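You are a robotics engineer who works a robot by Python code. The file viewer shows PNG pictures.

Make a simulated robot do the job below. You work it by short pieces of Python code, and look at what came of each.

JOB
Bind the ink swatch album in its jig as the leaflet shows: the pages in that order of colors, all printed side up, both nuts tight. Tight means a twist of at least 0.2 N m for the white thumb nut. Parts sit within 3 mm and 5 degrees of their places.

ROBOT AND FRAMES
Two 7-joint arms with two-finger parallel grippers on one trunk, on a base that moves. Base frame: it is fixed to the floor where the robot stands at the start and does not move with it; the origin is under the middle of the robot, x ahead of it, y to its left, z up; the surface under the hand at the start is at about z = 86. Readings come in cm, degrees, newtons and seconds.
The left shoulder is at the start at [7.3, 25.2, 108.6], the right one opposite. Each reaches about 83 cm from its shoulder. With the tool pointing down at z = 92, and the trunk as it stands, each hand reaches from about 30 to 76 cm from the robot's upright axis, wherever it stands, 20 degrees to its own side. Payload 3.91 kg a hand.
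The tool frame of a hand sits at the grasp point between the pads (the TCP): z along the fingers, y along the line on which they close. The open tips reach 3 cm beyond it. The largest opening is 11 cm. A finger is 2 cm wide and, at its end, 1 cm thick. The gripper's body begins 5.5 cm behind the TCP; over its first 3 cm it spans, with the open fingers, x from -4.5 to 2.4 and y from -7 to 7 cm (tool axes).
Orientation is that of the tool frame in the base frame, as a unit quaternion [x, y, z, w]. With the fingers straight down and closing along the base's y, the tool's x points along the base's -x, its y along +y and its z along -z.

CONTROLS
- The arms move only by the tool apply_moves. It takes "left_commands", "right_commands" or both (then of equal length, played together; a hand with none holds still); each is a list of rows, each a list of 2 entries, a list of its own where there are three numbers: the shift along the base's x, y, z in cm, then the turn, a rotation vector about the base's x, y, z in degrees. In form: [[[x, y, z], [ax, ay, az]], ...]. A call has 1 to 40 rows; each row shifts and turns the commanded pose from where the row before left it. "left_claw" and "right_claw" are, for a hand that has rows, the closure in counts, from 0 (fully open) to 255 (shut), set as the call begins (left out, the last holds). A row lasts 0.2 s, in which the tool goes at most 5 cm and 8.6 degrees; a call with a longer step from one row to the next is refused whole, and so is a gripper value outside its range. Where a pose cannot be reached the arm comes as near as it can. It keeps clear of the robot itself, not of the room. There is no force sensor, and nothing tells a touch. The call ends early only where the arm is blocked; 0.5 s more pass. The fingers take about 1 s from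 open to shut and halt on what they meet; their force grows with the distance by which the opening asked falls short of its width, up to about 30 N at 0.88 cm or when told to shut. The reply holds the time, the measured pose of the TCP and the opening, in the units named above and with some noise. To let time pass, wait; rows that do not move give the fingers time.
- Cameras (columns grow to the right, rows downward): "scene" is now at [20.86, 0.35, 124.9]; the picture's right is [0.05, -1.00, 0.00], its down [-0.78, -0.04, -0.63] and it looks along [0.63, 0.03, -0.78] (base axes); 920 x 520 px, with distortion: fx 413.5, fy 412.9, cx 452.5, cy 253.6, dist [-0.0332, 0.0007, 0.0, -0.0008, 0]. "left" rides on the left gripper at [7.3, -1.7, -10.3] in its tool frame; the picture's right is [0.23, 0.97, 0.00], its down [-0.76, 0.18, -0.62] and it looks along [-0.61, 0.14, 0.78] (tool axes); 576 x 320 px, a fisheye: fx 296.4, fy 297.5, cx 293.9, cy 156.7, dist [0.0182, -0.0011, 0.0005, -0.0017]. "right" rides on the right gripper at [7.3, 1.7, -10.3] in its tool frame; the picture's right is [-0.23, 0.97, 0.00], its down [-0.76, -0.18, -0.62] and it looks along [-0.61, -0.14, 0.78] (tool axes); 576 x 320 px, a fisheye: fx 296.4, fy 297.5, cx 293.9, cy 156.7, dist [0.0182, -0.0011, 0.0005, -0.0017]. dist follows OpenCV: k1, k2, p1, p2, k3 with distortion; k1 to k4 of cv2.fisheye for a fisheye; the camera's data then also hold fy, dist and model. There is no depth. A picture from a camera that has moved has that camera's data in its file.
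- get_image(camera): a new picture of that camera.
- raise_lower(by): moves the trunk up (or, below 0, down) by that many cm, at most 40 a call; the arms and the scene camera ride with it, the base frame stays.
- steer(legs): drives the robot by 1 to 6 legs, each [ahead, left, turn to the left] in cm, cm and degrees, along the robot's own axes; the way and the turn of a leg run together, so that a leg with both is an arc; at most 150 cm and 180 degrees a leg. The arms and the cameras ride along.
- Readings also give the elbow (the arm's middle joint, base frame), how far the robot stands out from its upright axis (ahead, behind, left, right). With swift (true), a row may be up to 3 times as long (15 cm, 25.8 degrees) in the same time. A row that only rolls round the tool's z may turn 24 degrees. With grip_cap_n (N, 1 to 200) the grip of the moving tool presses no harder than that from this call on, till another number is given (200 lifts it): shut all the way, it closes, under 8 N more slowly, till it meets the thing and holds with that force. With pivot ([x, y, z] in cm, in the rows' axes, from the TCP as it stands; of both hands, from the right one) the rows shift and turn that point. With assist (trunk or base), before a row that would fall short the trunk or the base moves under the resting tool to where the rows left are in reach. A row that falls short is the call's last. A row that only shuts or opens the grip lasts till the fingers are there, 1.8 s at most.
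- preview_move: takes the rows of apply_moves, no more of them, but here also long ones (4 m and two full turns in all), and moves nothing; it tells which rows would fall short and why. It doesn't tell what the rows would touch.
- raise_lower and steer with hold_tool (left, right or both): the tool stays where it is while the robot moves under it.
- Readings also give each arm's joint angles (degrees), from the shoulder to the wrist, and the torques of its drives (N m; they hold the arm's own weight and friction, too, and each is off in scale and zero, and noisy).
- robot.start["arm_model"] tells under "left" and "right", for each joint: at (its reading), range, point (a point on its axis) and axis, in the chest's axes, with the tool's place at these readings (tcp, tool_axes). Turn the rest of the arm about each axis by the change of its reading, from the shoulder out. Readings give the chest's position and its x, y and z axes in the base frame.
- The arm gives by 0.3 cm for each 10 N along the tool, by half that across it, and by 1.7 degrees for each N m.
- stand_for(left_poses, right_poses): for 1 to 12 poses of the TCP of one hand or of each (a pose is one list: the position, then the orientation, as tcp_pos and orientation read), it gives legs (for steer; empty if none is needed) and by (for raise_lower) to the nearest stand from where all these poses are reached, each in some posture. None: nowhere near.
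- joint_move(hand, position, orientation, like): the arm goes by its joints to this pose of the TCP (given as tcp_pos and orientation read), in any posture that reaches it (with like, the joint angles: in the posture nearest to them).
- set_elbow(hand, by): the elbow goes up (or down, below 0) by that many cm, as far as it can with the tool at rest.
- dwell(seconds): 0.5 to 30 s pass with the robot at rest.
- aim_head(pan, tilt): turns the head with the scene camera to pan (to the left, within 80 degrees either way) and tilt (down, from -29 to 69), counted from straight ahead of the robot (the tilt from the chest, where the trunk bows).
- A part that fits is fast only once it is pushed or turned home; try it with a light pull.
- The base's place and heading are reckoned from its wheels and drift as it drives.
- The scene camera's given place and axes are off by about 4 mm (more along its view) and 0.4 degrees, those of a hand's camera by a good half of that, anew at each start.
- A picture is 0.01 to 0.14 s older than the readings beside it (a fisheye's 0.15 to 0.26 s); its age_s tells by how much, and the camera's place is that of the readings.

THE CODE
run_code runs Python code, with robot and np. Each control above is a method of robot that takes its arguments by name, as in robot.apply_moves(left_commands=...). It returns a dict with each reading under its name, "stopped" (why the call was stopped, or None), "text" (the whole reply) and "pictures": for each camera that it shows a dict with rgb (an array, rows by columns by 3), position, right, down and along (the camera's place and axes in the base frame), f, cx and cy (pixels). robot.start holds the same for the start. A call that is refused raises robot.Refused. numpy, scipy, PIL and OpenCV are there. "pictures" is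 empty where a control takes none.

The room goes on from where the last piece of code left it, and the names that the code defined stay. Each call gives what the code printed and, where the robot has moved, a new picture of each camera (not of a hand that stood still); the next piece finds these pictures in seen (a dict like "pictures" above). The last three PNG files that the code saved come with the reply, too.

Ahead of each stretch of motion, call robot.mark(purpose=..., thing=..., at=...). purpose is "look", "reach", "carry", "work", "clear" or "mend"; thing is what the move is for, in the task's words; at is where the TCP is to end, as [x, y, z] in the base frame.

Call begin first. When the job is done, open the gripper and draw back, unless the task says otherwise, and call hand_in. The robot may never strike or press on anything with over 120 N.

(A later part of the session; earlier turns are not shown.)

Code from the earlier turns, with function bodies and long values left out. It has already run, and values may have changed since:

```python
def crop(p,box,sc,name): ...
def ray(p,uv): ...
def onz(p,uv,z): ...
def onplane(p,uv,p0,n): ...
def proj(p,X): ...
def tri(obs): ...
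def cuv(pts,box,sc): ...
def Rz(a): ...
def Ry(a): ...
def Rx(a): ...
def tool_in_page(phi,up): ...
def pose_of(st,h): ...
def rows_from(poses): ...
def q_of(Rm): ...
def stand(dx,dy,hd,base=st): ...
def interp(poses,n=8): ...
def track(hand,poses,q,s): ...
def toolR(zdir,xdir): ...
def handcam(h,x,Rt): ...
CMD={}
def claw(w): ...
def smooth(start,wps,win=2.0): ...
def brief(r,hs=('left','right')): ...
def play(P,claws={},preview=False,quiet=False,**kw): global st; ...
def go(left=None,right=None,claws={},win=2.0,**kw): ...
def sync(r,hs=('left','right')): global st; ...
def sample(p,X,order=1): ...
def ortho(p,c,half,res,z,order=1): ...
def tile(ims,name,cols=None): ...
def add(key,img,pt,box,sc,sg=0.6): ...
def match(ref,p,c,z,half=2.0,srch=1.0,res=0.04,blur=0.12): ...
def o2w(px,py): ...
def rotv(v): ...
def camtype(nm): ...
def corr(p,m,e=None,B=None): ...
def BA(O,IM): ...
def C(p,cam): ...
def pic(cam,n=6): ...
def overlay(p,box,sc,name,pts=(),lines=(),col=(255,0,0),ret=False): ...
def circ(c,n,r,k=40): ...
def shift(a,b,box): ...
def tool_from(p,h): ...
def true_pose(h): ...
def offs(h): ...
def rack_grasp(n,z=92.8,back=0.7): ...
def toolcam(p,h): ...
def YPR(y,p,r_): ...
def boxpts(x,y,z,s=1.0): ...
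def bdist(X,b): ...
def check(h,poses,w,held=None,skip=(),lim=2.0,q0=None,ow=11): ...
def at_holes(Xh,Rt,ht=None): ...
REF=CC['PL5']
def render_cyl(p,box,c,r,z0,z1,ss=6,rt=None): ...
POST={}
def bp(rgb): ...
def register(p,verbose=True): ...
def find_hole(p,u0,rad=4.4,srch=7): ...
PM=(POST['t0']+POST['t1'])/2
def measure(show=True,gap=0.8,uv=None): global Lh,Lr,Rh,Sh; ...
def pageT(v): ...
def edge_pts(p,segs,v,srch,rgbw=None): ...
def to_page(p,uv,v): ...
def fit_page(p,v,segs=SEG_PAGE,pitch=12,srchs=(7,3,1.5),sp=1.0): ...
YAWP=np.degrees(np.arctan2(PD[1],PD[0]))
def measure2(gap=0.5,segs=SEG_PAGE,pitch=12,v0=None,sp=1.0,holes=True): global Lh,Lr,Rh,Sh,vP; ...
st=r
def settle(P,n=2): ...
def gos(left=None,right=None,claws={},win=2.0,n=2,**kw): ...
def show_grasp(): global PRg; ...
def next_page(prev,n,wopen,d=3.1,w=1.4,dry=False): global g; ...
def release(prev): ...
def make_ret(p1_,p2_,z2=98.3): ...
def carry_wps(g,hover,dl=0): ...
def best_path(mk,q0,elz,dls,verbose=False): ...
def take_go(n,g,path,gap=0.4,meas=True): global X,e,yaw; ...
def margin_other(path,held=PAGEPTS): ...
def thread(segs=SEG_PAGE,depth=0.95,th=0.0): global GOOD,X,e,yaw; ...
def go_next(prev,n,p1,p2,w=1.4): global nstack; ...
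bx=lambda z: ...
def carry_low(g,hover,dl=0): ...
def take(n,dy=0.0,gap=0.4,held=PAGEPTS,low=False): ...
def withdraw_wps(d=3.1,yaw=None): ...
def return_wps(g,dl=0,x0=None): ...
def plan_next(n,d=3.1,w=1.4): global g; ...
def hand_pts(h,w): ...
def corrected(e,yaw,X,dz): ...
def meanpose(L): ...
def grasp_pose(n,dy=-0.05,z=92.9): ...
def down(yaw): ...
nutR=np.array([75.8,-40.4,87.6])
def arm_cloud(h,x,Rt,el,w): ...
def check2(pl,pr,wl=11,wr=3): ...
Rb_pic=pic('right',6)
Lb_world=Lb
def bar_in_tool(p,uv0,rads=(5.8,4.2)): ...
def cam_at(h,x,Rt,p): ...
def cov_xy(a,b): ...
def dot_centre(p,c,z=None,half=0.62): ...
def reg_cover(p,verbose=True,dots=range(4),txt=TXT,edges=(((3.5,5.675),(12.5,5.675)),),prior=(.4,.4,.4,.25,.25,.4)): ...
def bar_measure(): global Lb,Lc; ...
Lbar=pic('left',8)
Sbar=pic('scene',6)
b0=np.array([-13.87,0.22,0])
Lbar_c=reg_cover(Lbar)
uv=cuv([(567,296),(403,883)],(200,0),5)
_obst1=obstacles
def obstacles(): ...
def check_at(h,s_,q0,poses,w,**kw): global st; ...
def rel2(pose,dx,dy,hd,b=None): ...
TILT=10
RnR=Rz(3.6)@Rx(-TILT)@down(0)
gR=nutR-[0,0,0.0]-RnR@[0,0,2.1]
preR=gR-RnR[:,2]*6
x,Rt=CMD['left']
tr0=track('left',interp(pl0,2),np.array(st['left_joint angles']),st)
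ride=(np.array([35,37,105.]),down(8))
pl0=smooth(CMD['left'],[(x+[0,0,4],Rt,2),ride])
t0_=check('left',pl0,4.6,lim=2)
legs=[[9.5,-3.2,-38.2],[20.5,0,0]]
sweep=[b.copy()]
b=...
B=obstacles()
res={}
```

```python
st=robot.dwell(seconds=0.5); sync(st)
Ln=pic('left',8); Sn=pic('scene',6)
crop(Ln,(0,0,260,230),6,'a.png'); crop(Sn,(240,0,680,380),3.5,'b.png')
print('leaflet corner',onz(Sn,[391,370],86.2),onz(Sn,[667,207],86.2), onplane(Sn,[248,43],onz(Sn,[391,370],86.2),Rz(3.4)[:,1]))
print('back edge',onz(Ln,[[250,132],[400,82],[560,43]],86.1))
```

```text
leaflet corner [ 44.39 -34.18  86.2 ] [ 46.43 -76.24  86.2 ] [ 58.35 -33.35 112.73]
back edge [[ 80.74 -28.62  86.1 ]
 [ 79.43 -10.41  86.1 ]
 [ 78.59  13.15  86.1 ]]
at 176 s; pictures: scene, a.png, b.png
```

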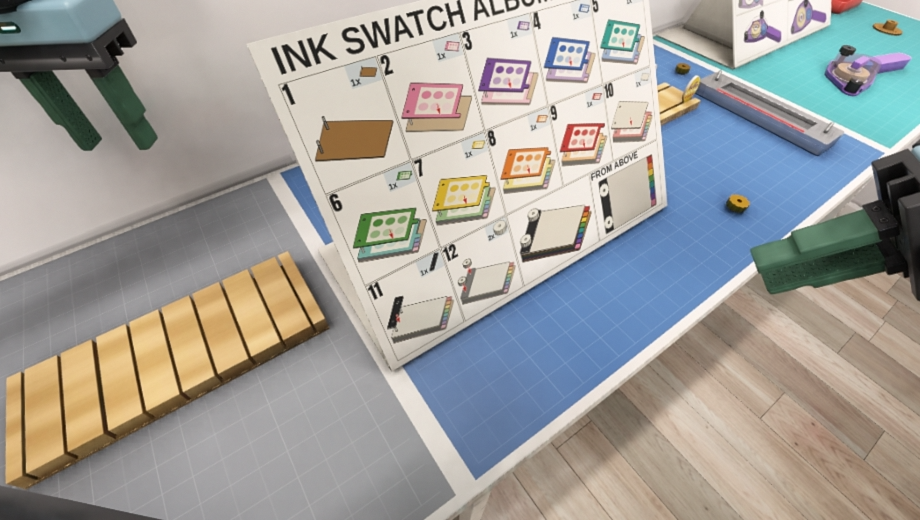

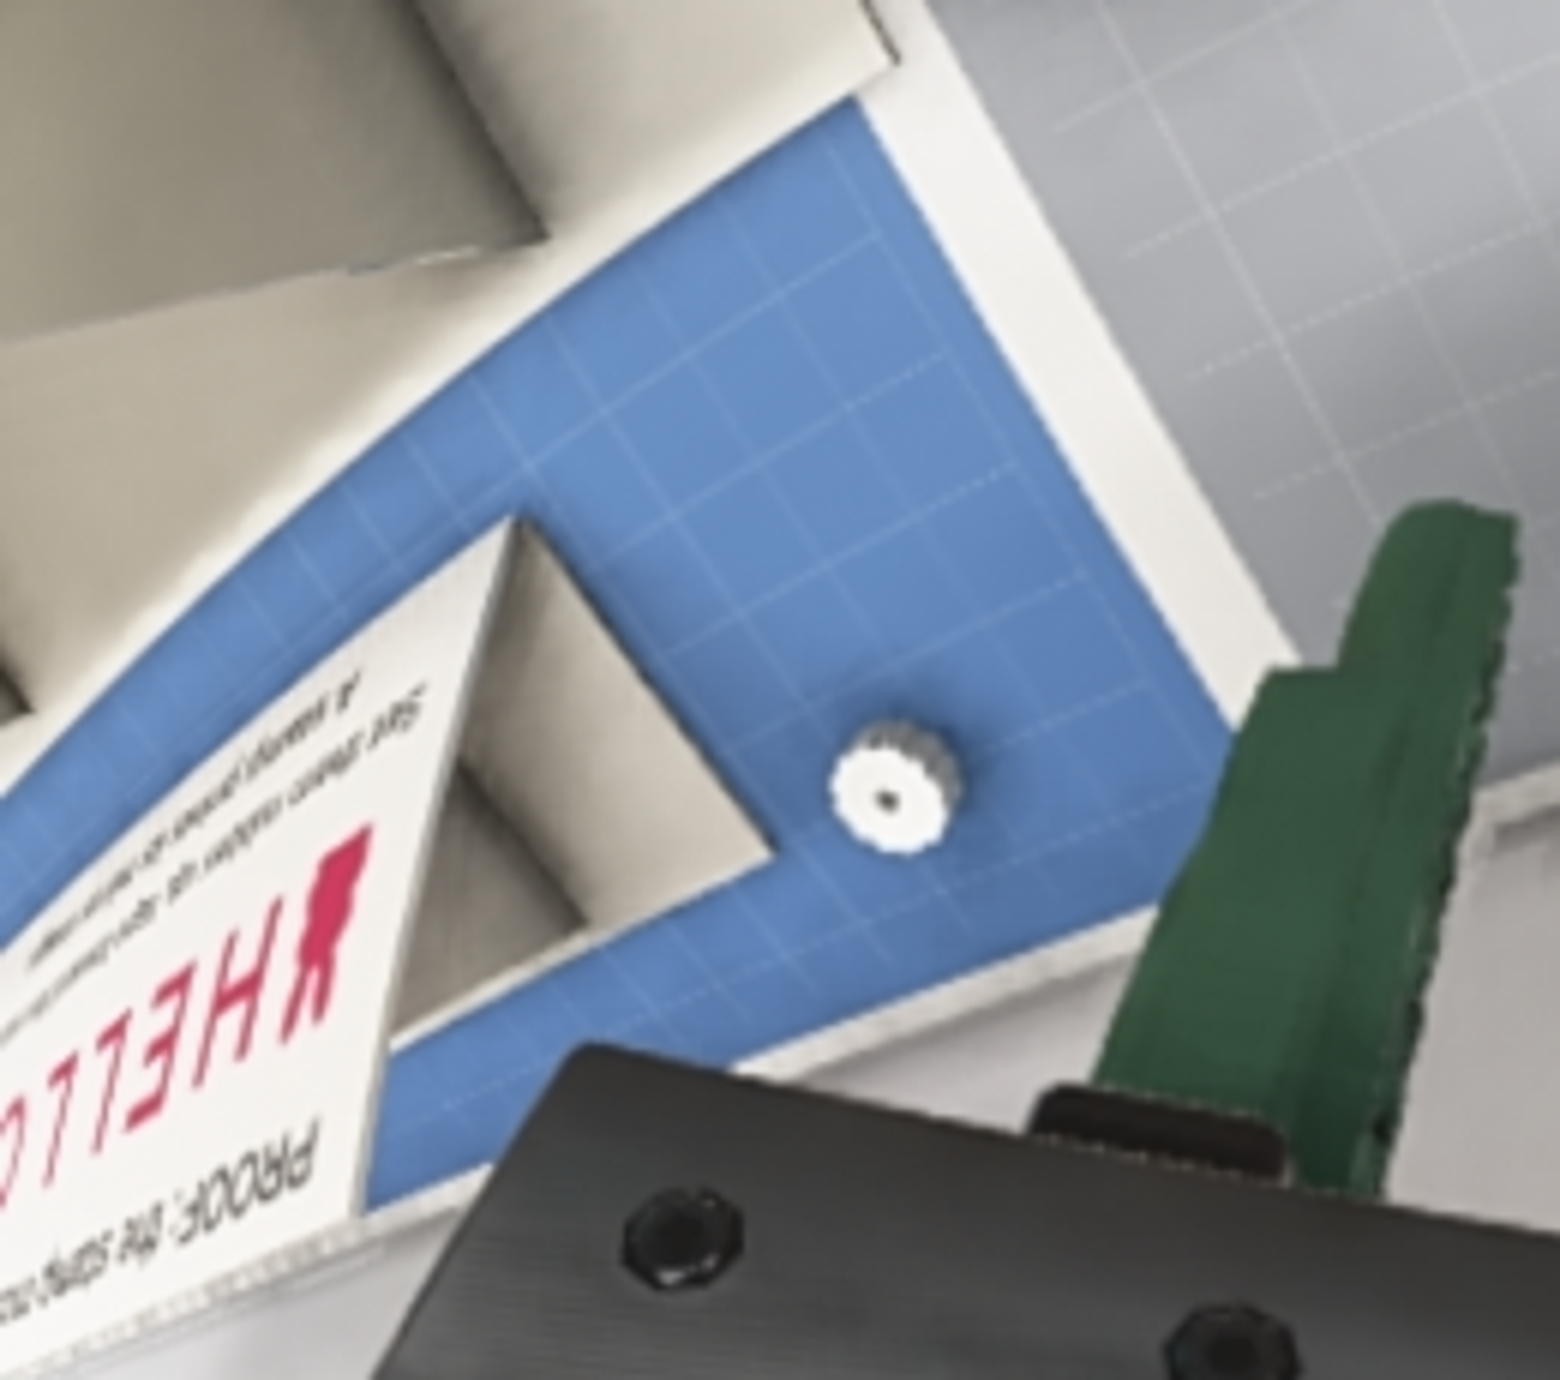

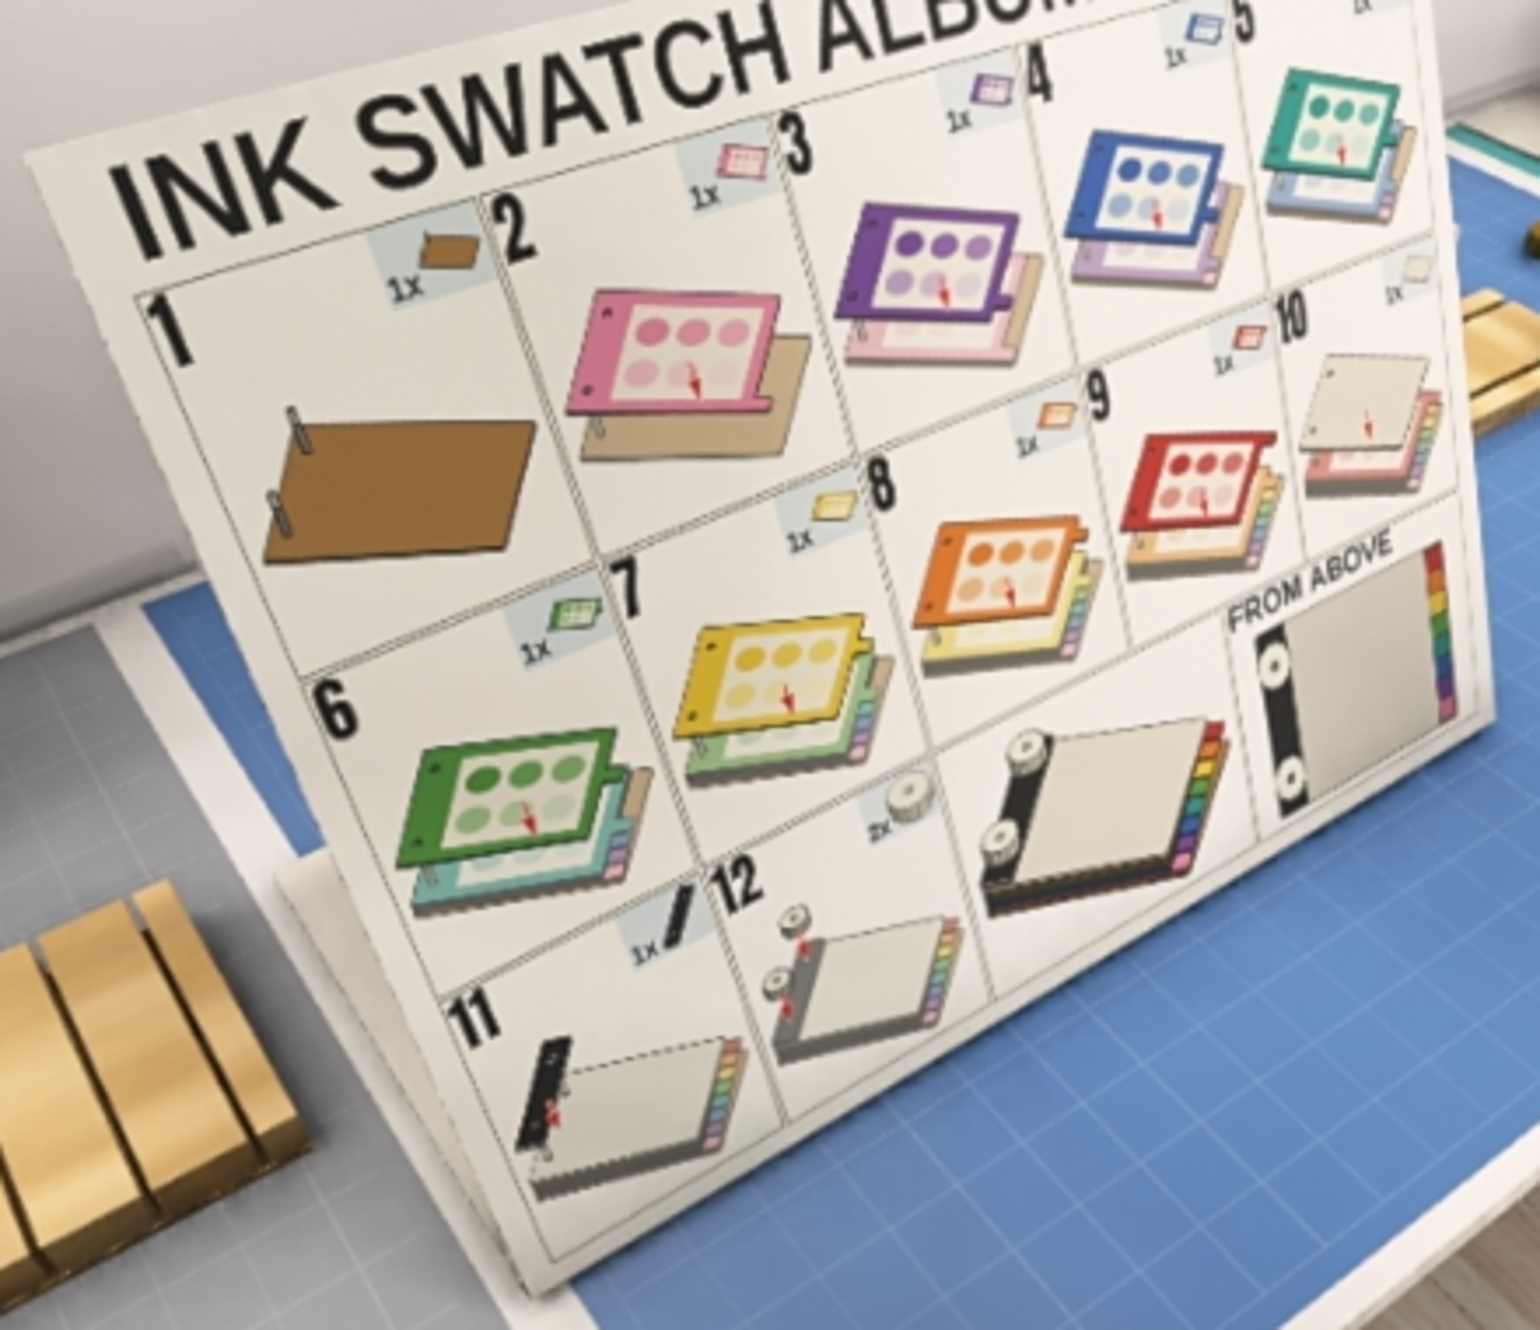

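```python
c6=lambda *p:cuv(p,(0,0),6)
print('nut',onz(Ln,c6((887,800)),87.6),onz(Ln,c6((887,800)),87.45))
f=onz(Ln,c6((520,520),(773,853),(900,62)),86.3); print('foot',f)
d=(f[1]-f[0])/np.linalg.norm(f[1]-f[0]); nrm=np.array([-d[1],d[0],0]); print('sign top',onplane(Ln,c6((358,1250),(358,1215)),f[0],nrm), d)
print('back edge',onz(Ln,c6((1150,935),(800,1075),(1500,820)),86.1))
o_=ortho(Ln,onz(Ln,c6((887,800)),87.55),2.2,0.01,87.55,3); tile([o_],'a.png')
```

```text
nut [ 75.83 -40.23  87.6 ] [ 75.9  -40.35  87.45]
foot [[ 67.34 -45.79  86.3 ]
 [ 76.62 -44.95  86.3 ]
 [ 63.3  -32.83  86.3 ]]
sign top [[ 73.98 -45.19 100.52]
 [ 73.65 -45.22 100.03]] [1.   0.09 0.  ]
back edge [[ 81.63 -37.48  86.1 ]
 [ 82.6  -48.95  86.1 ]
 [ 81.29 -28.9   86.1 ]]
at 176 s; pictures: a.png
```

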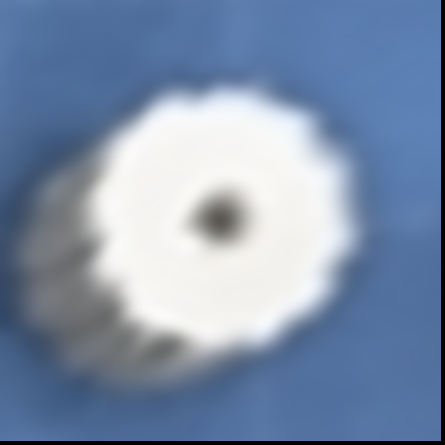

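```python
_obst2=obstacles
def obstacles():
    B=_obst2(); M=Rz(4.2); Ms=M@Ry(25); s0=np.array([67.34,-45.75,86.2]); B['sign']=(s0+Ms@[0.2,-10,7.9],Ms,np.array([0.25,10,7.9])); B['signfoot']=(s0+M@[4.7,-9.95,0],M,np.array([4.8,10,0.3]))
    B['wall']=(np.array([81.9,-40.4,110])+M@[5,0,0],Rz(3.6),np.array([5,200,60]))
    B['leafletR']=(B['leafletR'][0]+[0,0.5,0],)+B['leafletR'][1:]
    return B
nutR=np.array([75.85,-40.27,87.58]); gR=nutR-RnR@[0,0,2.2]; preR=gR-RnR[:,2]*4.5
path=smooth(CMD['left'],[(preR+[-0.8,4,6],RnR),(preR,RnR,2)])
t_=check('left',path+smooth(path[-1],[(gR,RnR,1.5)])[1:],3.7,lim=4,skip=('otherhand',))
pv=robot.preview_move(left_commands=rows_from(path+[(gR,RnR)])); print(pv['text'])
if 'every row' in pv['text']:
    play(settle({'left':path},2),claws={'left':claw(3.7)})
    Ln2=pic('left',8); crop(Ln2,(100,0,420,220),5,'a.png')
```

```text
rows 17 near: {('body', 'wall'): (1.53, 17.0), ('wrist', 'wall'): (1.13, 17.0), ('flange', 'wall'): (2.16, 17.0), ('fore', 'wall'): (3.39, 14.0), ('body', 'sign'): (0.69, 17.0), ('fing', 'sign'): (3.51, 11.0), ('fing', 'table'): (0.19, 17.0), ('fing', 'signfoot'): (1.96, 17.0), ('cam', 'sign'): (3.68, 17.0), ('cam', 'strutR'): (3.94, 17.0)}
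  q end [ 127.   35. -102.   71.  -80.   75. -104.] min|j6| 75 maxerr 0.00
every row is in reach
t 179.1 stopped None base [9.36, -17.95, -38.6] chest [13.79, -21.88, 109.36]
  left [ 75.77 -39.01  94.12] w 3.72 err [-0.01  0.1  -0.06] [ 0.01  0.08 -0.04] 
    q [130.8, 36.5, -99.2, 71.7, -79.1, 79.7, -103.6] tq [22.02, -0.9, 8.2, -0.86, 0.2, -0.18, 0.06] elb [63.63, -6.97, 112.69]
   ["left joints allow a turn about the tool's z of: [70.0, -280.0]"]
at 179 s; pictures: scene, left, a.png
```

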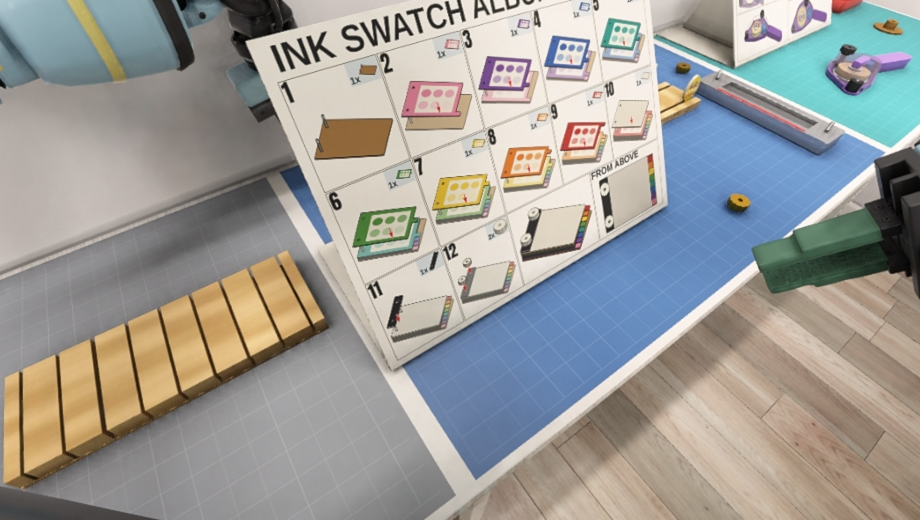

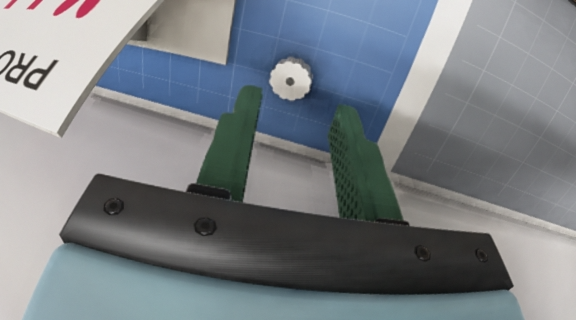

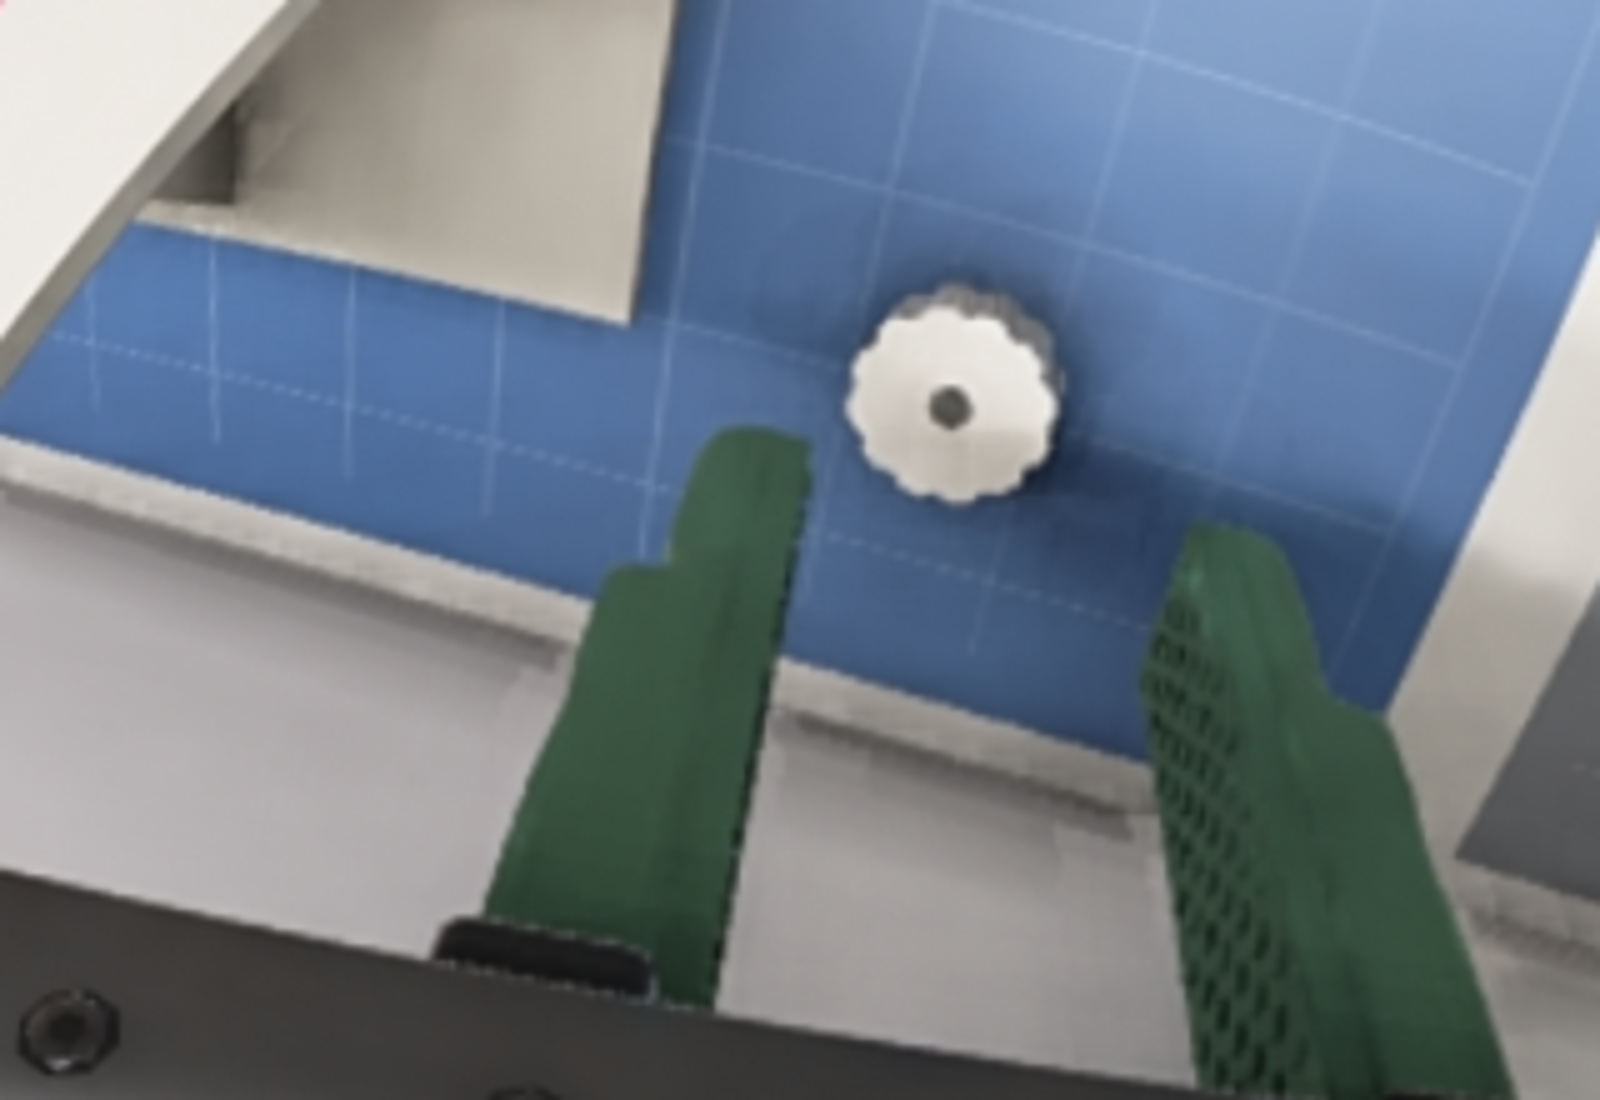

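```python
u2=cuv((951,407),(100,0),5); u1=cuv((887,800),(0,0),6)
print(u2, tri([(Ln,u1),(Ln2,u2)]), onz(Ln2,u2,87.58), onz(Ln2,u2,87.3))
print(Ln2['position'], cam_at('left',*CMD['left'],Ln2)['position'])
crop(Ln2,(0,0,576,320),2,'a.png')
crop(Ln2,(240,40,340,140),9,'b.png')
```

```text
[289.8  81. ] (array([ 75.98, -40.4 ,  87.41]), [array([0.2, 0.5]), array([ 0.3, -0.9])]) [ 75.98 -40.4   87.58] [ 76.1  -40.41  87.3 ]
[ 68.49 -39.34 104.56] [ 68.34 -39.58 104.66]
at 179 s; pictures: a.png, b.png
```

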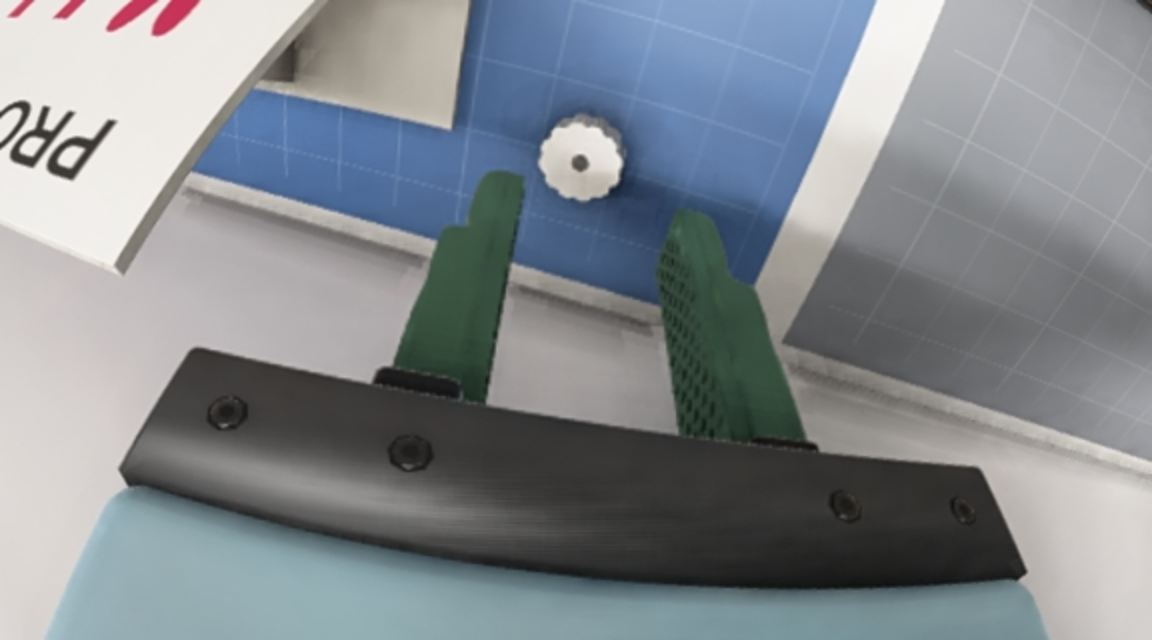

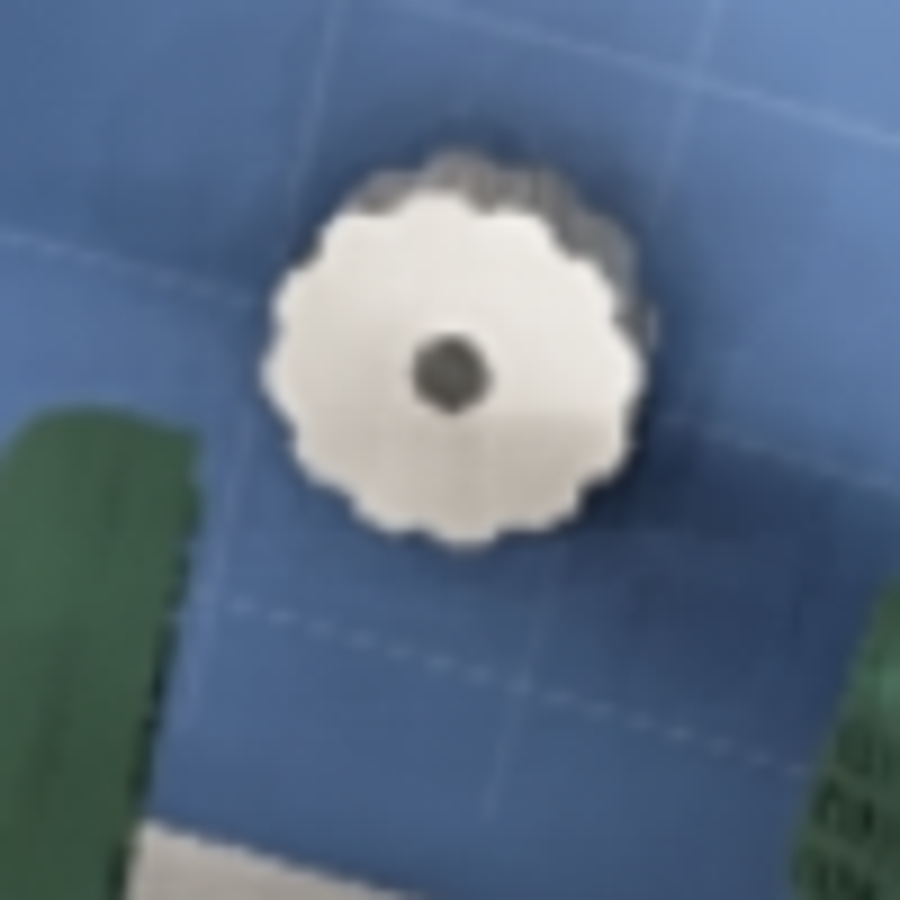

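```python
u2=cuv((450,373),(240,40),9); print(u2)
pc=cam_at('left',*CMD['left'],Ln2)
for z in (87.2,87.4,87.6):
    X=onz(pc,u2,z); print(z,X,CMD['left'][1].T@(X-CMD['left'][0]))
tc=toolcam(Ln2,'left'); w=3.72
ls=[]
for s in (-1,1):
    ls.append(np.array([[-1,s*w/2,0],[-1,s*w/2,3],[1,s*w/2,3],[1,s*w/2,0]]))
    ls.append(np.array([[1,s*w/2,3],[1,s*(w/2+1),3]]))
overlay(tc,(200,40,400,200),6,'a.png',lines=ls,pts=np.array([[0,0,3.],[0,0,2.2]]))
# rib phase
g=Ln2['rgb'].astype(float).mean(2)
from scipy.ndimage import map_coordinates
Xc=onz(pc,u2,87.45); th=np.radians(np.arange(0,360,2.)); rs=np.arange(0.9,1.7,0.01); rr=[]
for t in th:
    P_=Xc+np.outer(rs,[np.cos(t),np.sin(t),0]); uv=proj(pc,P_); v=map_coordinates(g,[uv[:,1],uv[:,0]],order=1)
    k=np.argmin(np.gradient(v)); rr.append(rs[k])
rr=np.array(rr); print(rr.mean(),np.percentile(rr,[10,90]))
for k in (1,2,10,11,12,13): c=(rr*np.exp(1j*k*th)).mean()*2; print(k,round(abs(c),3),round(np.degrees(np.angle(c))/k,1))
```

```text
[289.56  81.  ]
87.2 [ 76.1 -40.7  87.2] [-0.22 -0.37  7.15]
87.4 [ 76.01 -40.69  87.4 ] [-0.14 -0.39  6.95]
87.6 [ 75.92 -40.67  87.6 ] [-0.05 -0.41  6.75]
1.2976111111111115 [1.24 1.35]
1 0.006 -19.3
2 0.009 88.6
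10 0.005 5.1
11 0.014 4.7
12 0.041 -8.0
13 0.003 9.9
at 179 s; pictures: a.png
```

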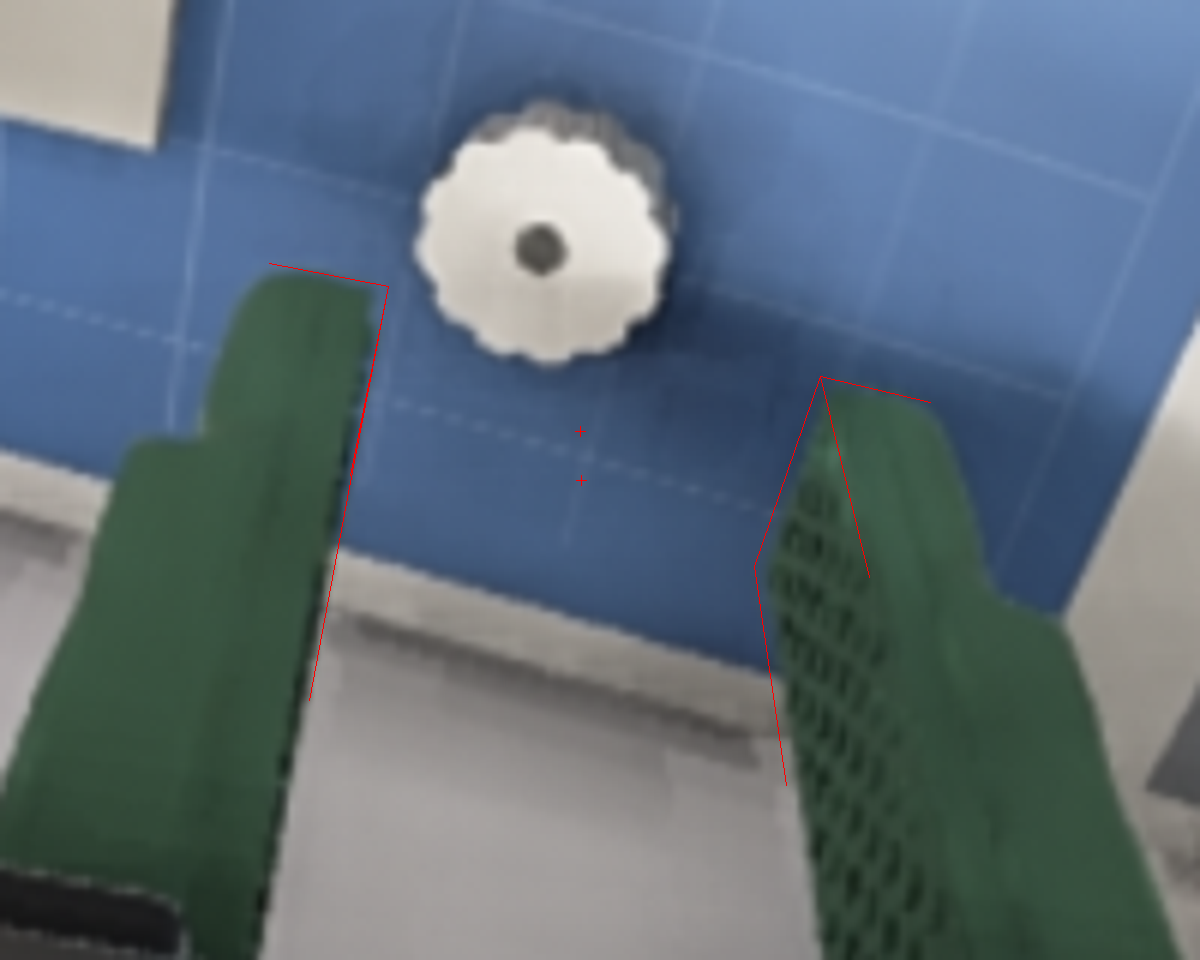

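```python
B=obstacles(); print({k:v for k,v in B.items() if 'sign' in k or 'wall' in k})
crop(Ln,(0,0,576,320),2,'a.png')
```

```text
{'wall': (array([ 86.89, -40.03, 110.  ]), array([[ 1.  , -0.06,  0.  ],
       [ 0.06,  1.  ,  0.  ],
       [ 0.  ,  0.  ,  1.  ]]), array([  5, 200,  60])), 'sign': (array([ 71.58, -55.47,  93.28]), array([[ 0.9 , -0.07,  0.42],
       [ 0.07,  1.  ,  0.03],
       [-0.42,  0.  ,  0.91]]), array([ 0.25, 10.  ,  7.9 ])), 'signfoot': (array([ 72.76, -55.33,  86.2 ]), array([[ 1.  , -0.07,  0.  ],
       [ 0.07,  1.  ,  0.  ],
       [ 0.  ,  0.  ,  1.  ]]), array([ 4.8, 10. ,  0.3]))}
at 179 s; pictures: a.png
```

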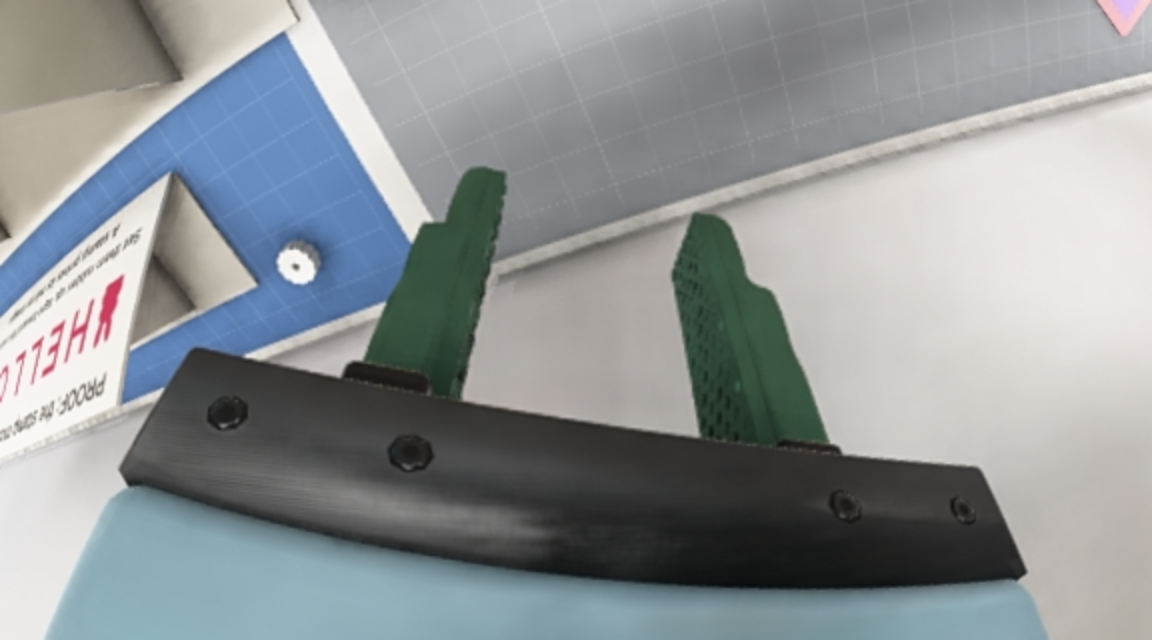

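```python
S,e=tri([(Ln,np.array([60.3,202.])),(Ln2,np.array([61.,136.]))]); print(S,e)
x,Rt=pose_of(st,'left') if False else CMD['left']
off=Ln2['position']-pc['position']; print(off)
St=Rt.T@(S-off-x); print('sign corner in tool',St)
for uv in [(97,174.5),(61,233),(489,234),(512,287)]:
    d=ray(tc,np.array(uv,float))[0]; o=tc['position']
    print(uv,'z=-5.5',o+d*(-5.5-o[2])/d[2],' x=2.4',o+d*(2.4-o[0])/d[0])
# sign's edge: bottom to top in tool frame
S0=onz(pc,np.array([173/2,173/2]),86.2) if False else None
Sb=np.array([67.34,-45.75,86.2])
for t in np.linspace(0,1,6): print(Rt.T@(Sb+(S-Sb)*t-off-x))
```

```text
[ 73.77 -45.26 100.05] [array([-0.5,  1.1]), array([ 3.4, -2.8])]
[ 0.15  0.24 -0.1 ]
sign corner in tool [ 2.55 -7.18 -4.79]
(97, 174.5) z=-5.5 [ 1.98 -5.79 -5.5 ]  x=2.4 [ 2.4  -5.48 -5.87]
(61, 233) z=-5.5 [-1.7  -8.47 -5.5 ]  x=2.4 [ 2.4  -5.5  -7.66]
(489, 234) z=-5.5 [ 1.98  6.03 -5.5 ]  x=2.4 [ 2.4   5.43 -5.87]
(512, 287) z=-5.5 [-2.03 11.73 -5.5 ]  x=2.4 [ 2.4   5.39 -7.75]
[ 9.   -4.87  8.86]
[ 7.71 -5.33  6.13]
[ 6.42 -5.79  3.4 ]
[ 5.13 -6.26  0.67]
[ 3.84 -6.72 -2.06]
[ 2.55 -7.18 -4.79]
at 179 s; pictures: none, as the robot has not moved
```

```python
F,e=tri([(Ln,np.array([128.7,142.3])),(Ln2,np.array([226.0,64.8]))]); print('foot corner',F,e)
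x,Rt=CMD['left']; gR=x+Rt@np.array([-0.1,-0.25,4.65]); print(gR)
robot.mark(purpose='reach',thing='white thumb nut (behind the leaflet)',at=[float(v) for v in gR])
gos(left=[(x+Rt@np.array([-0.1,-0.25,2.0]),Rt,1.5),(gR,Rt,1.0)],win=1.5)
Ln3=pic('left'); crop(Ln3,(0,0,576,320),2,'a.png'); crop(Ln3,(230,60,370,200),7,'b.png')
print(st['left_joint torques'] if 'left_joint torques' in st else [k for k in st])
```

```text
foot corner [ 76.8  -45.02  86.28] [array([0.2, 0.5]), array([ 0.3, -1. ])]
[ 75.94 -40.15  89.64]
t 180.8 stopped None base [9.36, -17.95, -38.6] chest [13.78, -22.0, 109.77]
  left [ 75.8  -40.12  89.47] w 3.72 err [-0.14  0.03 -0.17] [ 0.01  0.08 -0.04] 
    q [126.1, 34.4, -101.0, 69.6, -80.5, 74.6, -104.0] tq [22.78, 0.04, 8.02, -0.42, 0.18, -0.26, 0.09] elb [63.86, -8.53, 110.95]
   ["left joints allow a turn about the tool's z of: [60.0, -280.0]"]
[22.78, 0.04, 8.02, -0.42, 0.18, -0.26, 0.09]
at 181 s; pictures: scene, left, a.png, b.png
```

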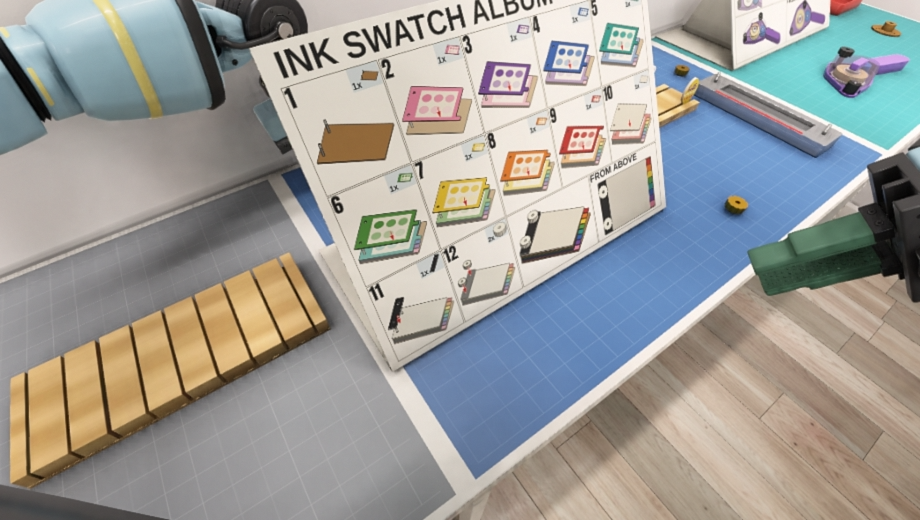

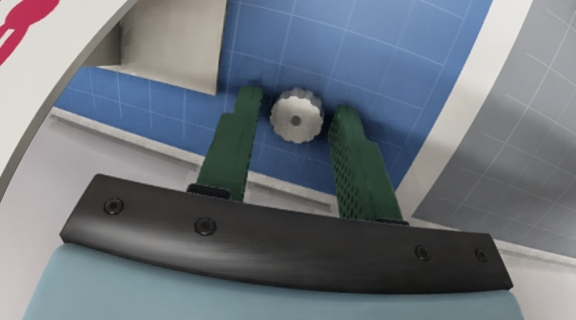

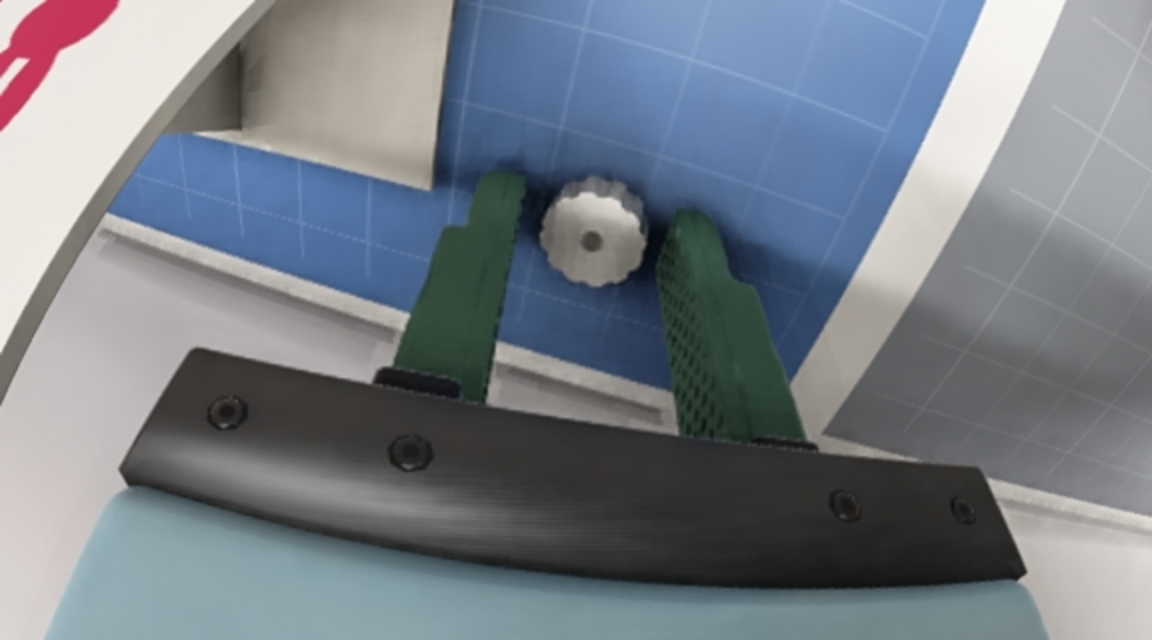

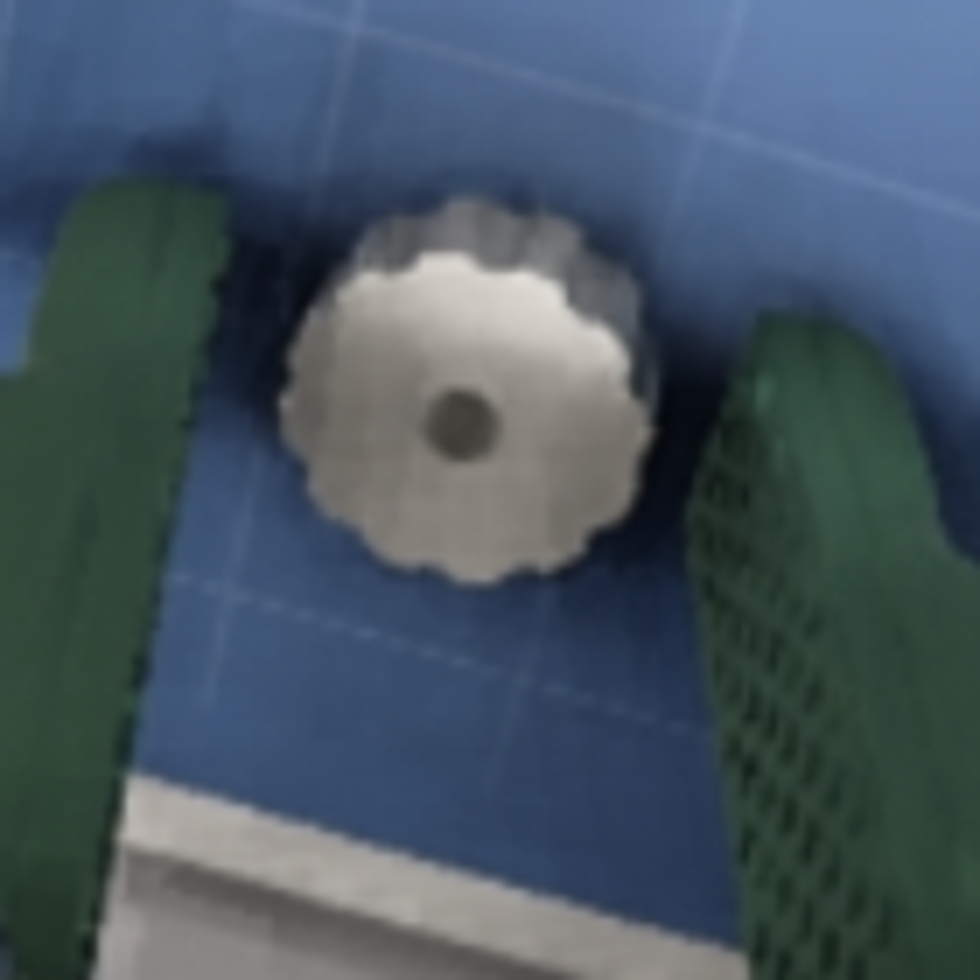

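```python
pc3=cam_at('left',*CMD['left'],Ln3); u3=cuv((463,425),(230,60),7)
X,e=tri([(pc,u2),(pc3,u3)]); x,Rt=CMD['left']; print(X,e,Rt.T@(X-x))
F,e=tri([(pc,np.array([226.0,64.8])),(pc3,np.array([215.5,94.5]))]); print(F,e)
def rim(p,Xc,n=(0,0,1),rs=np.arange(0.9,1.7,0.01),step=2.):
    g=p['rgb'].astype(float).mean(2); n=np.array(n,float); a=np.cross([0,1,0],n); a/=np.linalg.norm(a); b=np.cross(n,a)
    th=np.radians(np.arange(0,360,step)); rr=[]
    for t in th:
        uv=proj(p,Xc+np.outer(rs,a*np.cos(t)+b*np.sin(t))); v=map_coordinates(g,[uv[:,1],uv[:,0]],order=1); rr.append(rs[np.argmin(np.gradient(v))])
    return th,np.array(rr)
for z in (87.3,87.45,87.6):
    out=[]
    for p,u in ((pc,u2),(pc3,u3)):
        th,rr=rim(p,onz(p,u,z)); m=np.abs(np.degrees(th)-0+180)%360>0; out.append(np.median(rr))
    print(z,out, Rt.T@(onz(pc3,u3,z)-x))
Xn=onz(pc3,u3,87.45)
overlay(pc3,(230,60,370,200),7,'b.png',lines=[circ(Xn,(0,0,1),1.35),circ(Xn-[0,0,1.0],(0,0,1),1.35),circ(Xn,(0,0,1),0.25)])
```

```text
[ 75.69 -40.6   88.06] [array([ 0.7, -0.1]), array([-1. ,  0.1])] [ 0.28 -0.15  1.63]
[ 76.89 -45.32  86.16] [array([0.5, 0.2]), array([-0.7, -0.2])]
87.3 [np.float64(1.3100000000000005), np.float64(1.3200000000000003)] [-0.15 -0.    2.38]
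87.45 [np.float64(1.3000000000000003), np.float64(1.3100000000000005)] [-0.06 -0.02  2.23]
87.6 [np.float64(1.2900000000000005), np.float64(1.2900000000000005)] [ 0.02 -0.04  2.08]
at 181 s; pictures: b.png
```

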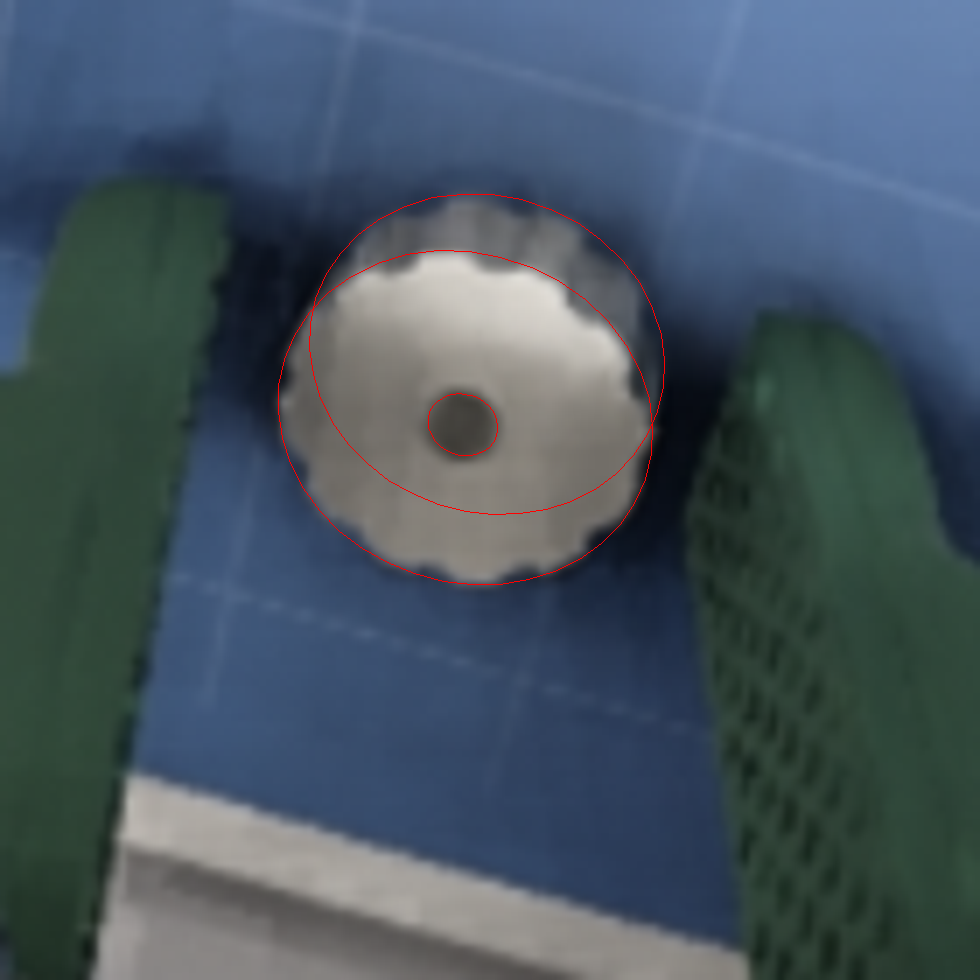

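```python
robot.mark(purpose='reach',thing='white thumb nut (behind the leaflet)',at=[float(v) for v in gR])
play({'left':[CMD['left']]*4},{'left':255},grip_cap_n=200)
Ln4=pic('left'); crop(Ln4,(230,60,370,200),7,'b.png')
```

```text
t 181.8 stopped None base [9.36, -17.95, -38.6] chest [13.79, -22.0, 109.77]
  left [ 75.89 -40.21  89.63] w 2.53 err [-0.05 -0.06 -0.01] [ 0.01  0.08 -0.04] 
    q [126.1, 34.4, -100.9, 69.4, -80.4, 74.6, -104.2] tq [22.65, 0.16, 8.17, -0.83, 0.18, -0.22, 0.06] elb [64.13, -8.52, 111.14]
   ["left joints allow a turn about the tool's z of: [60.0, -280.0]"]
at 182 s; pictures: scene, left, b.png
```

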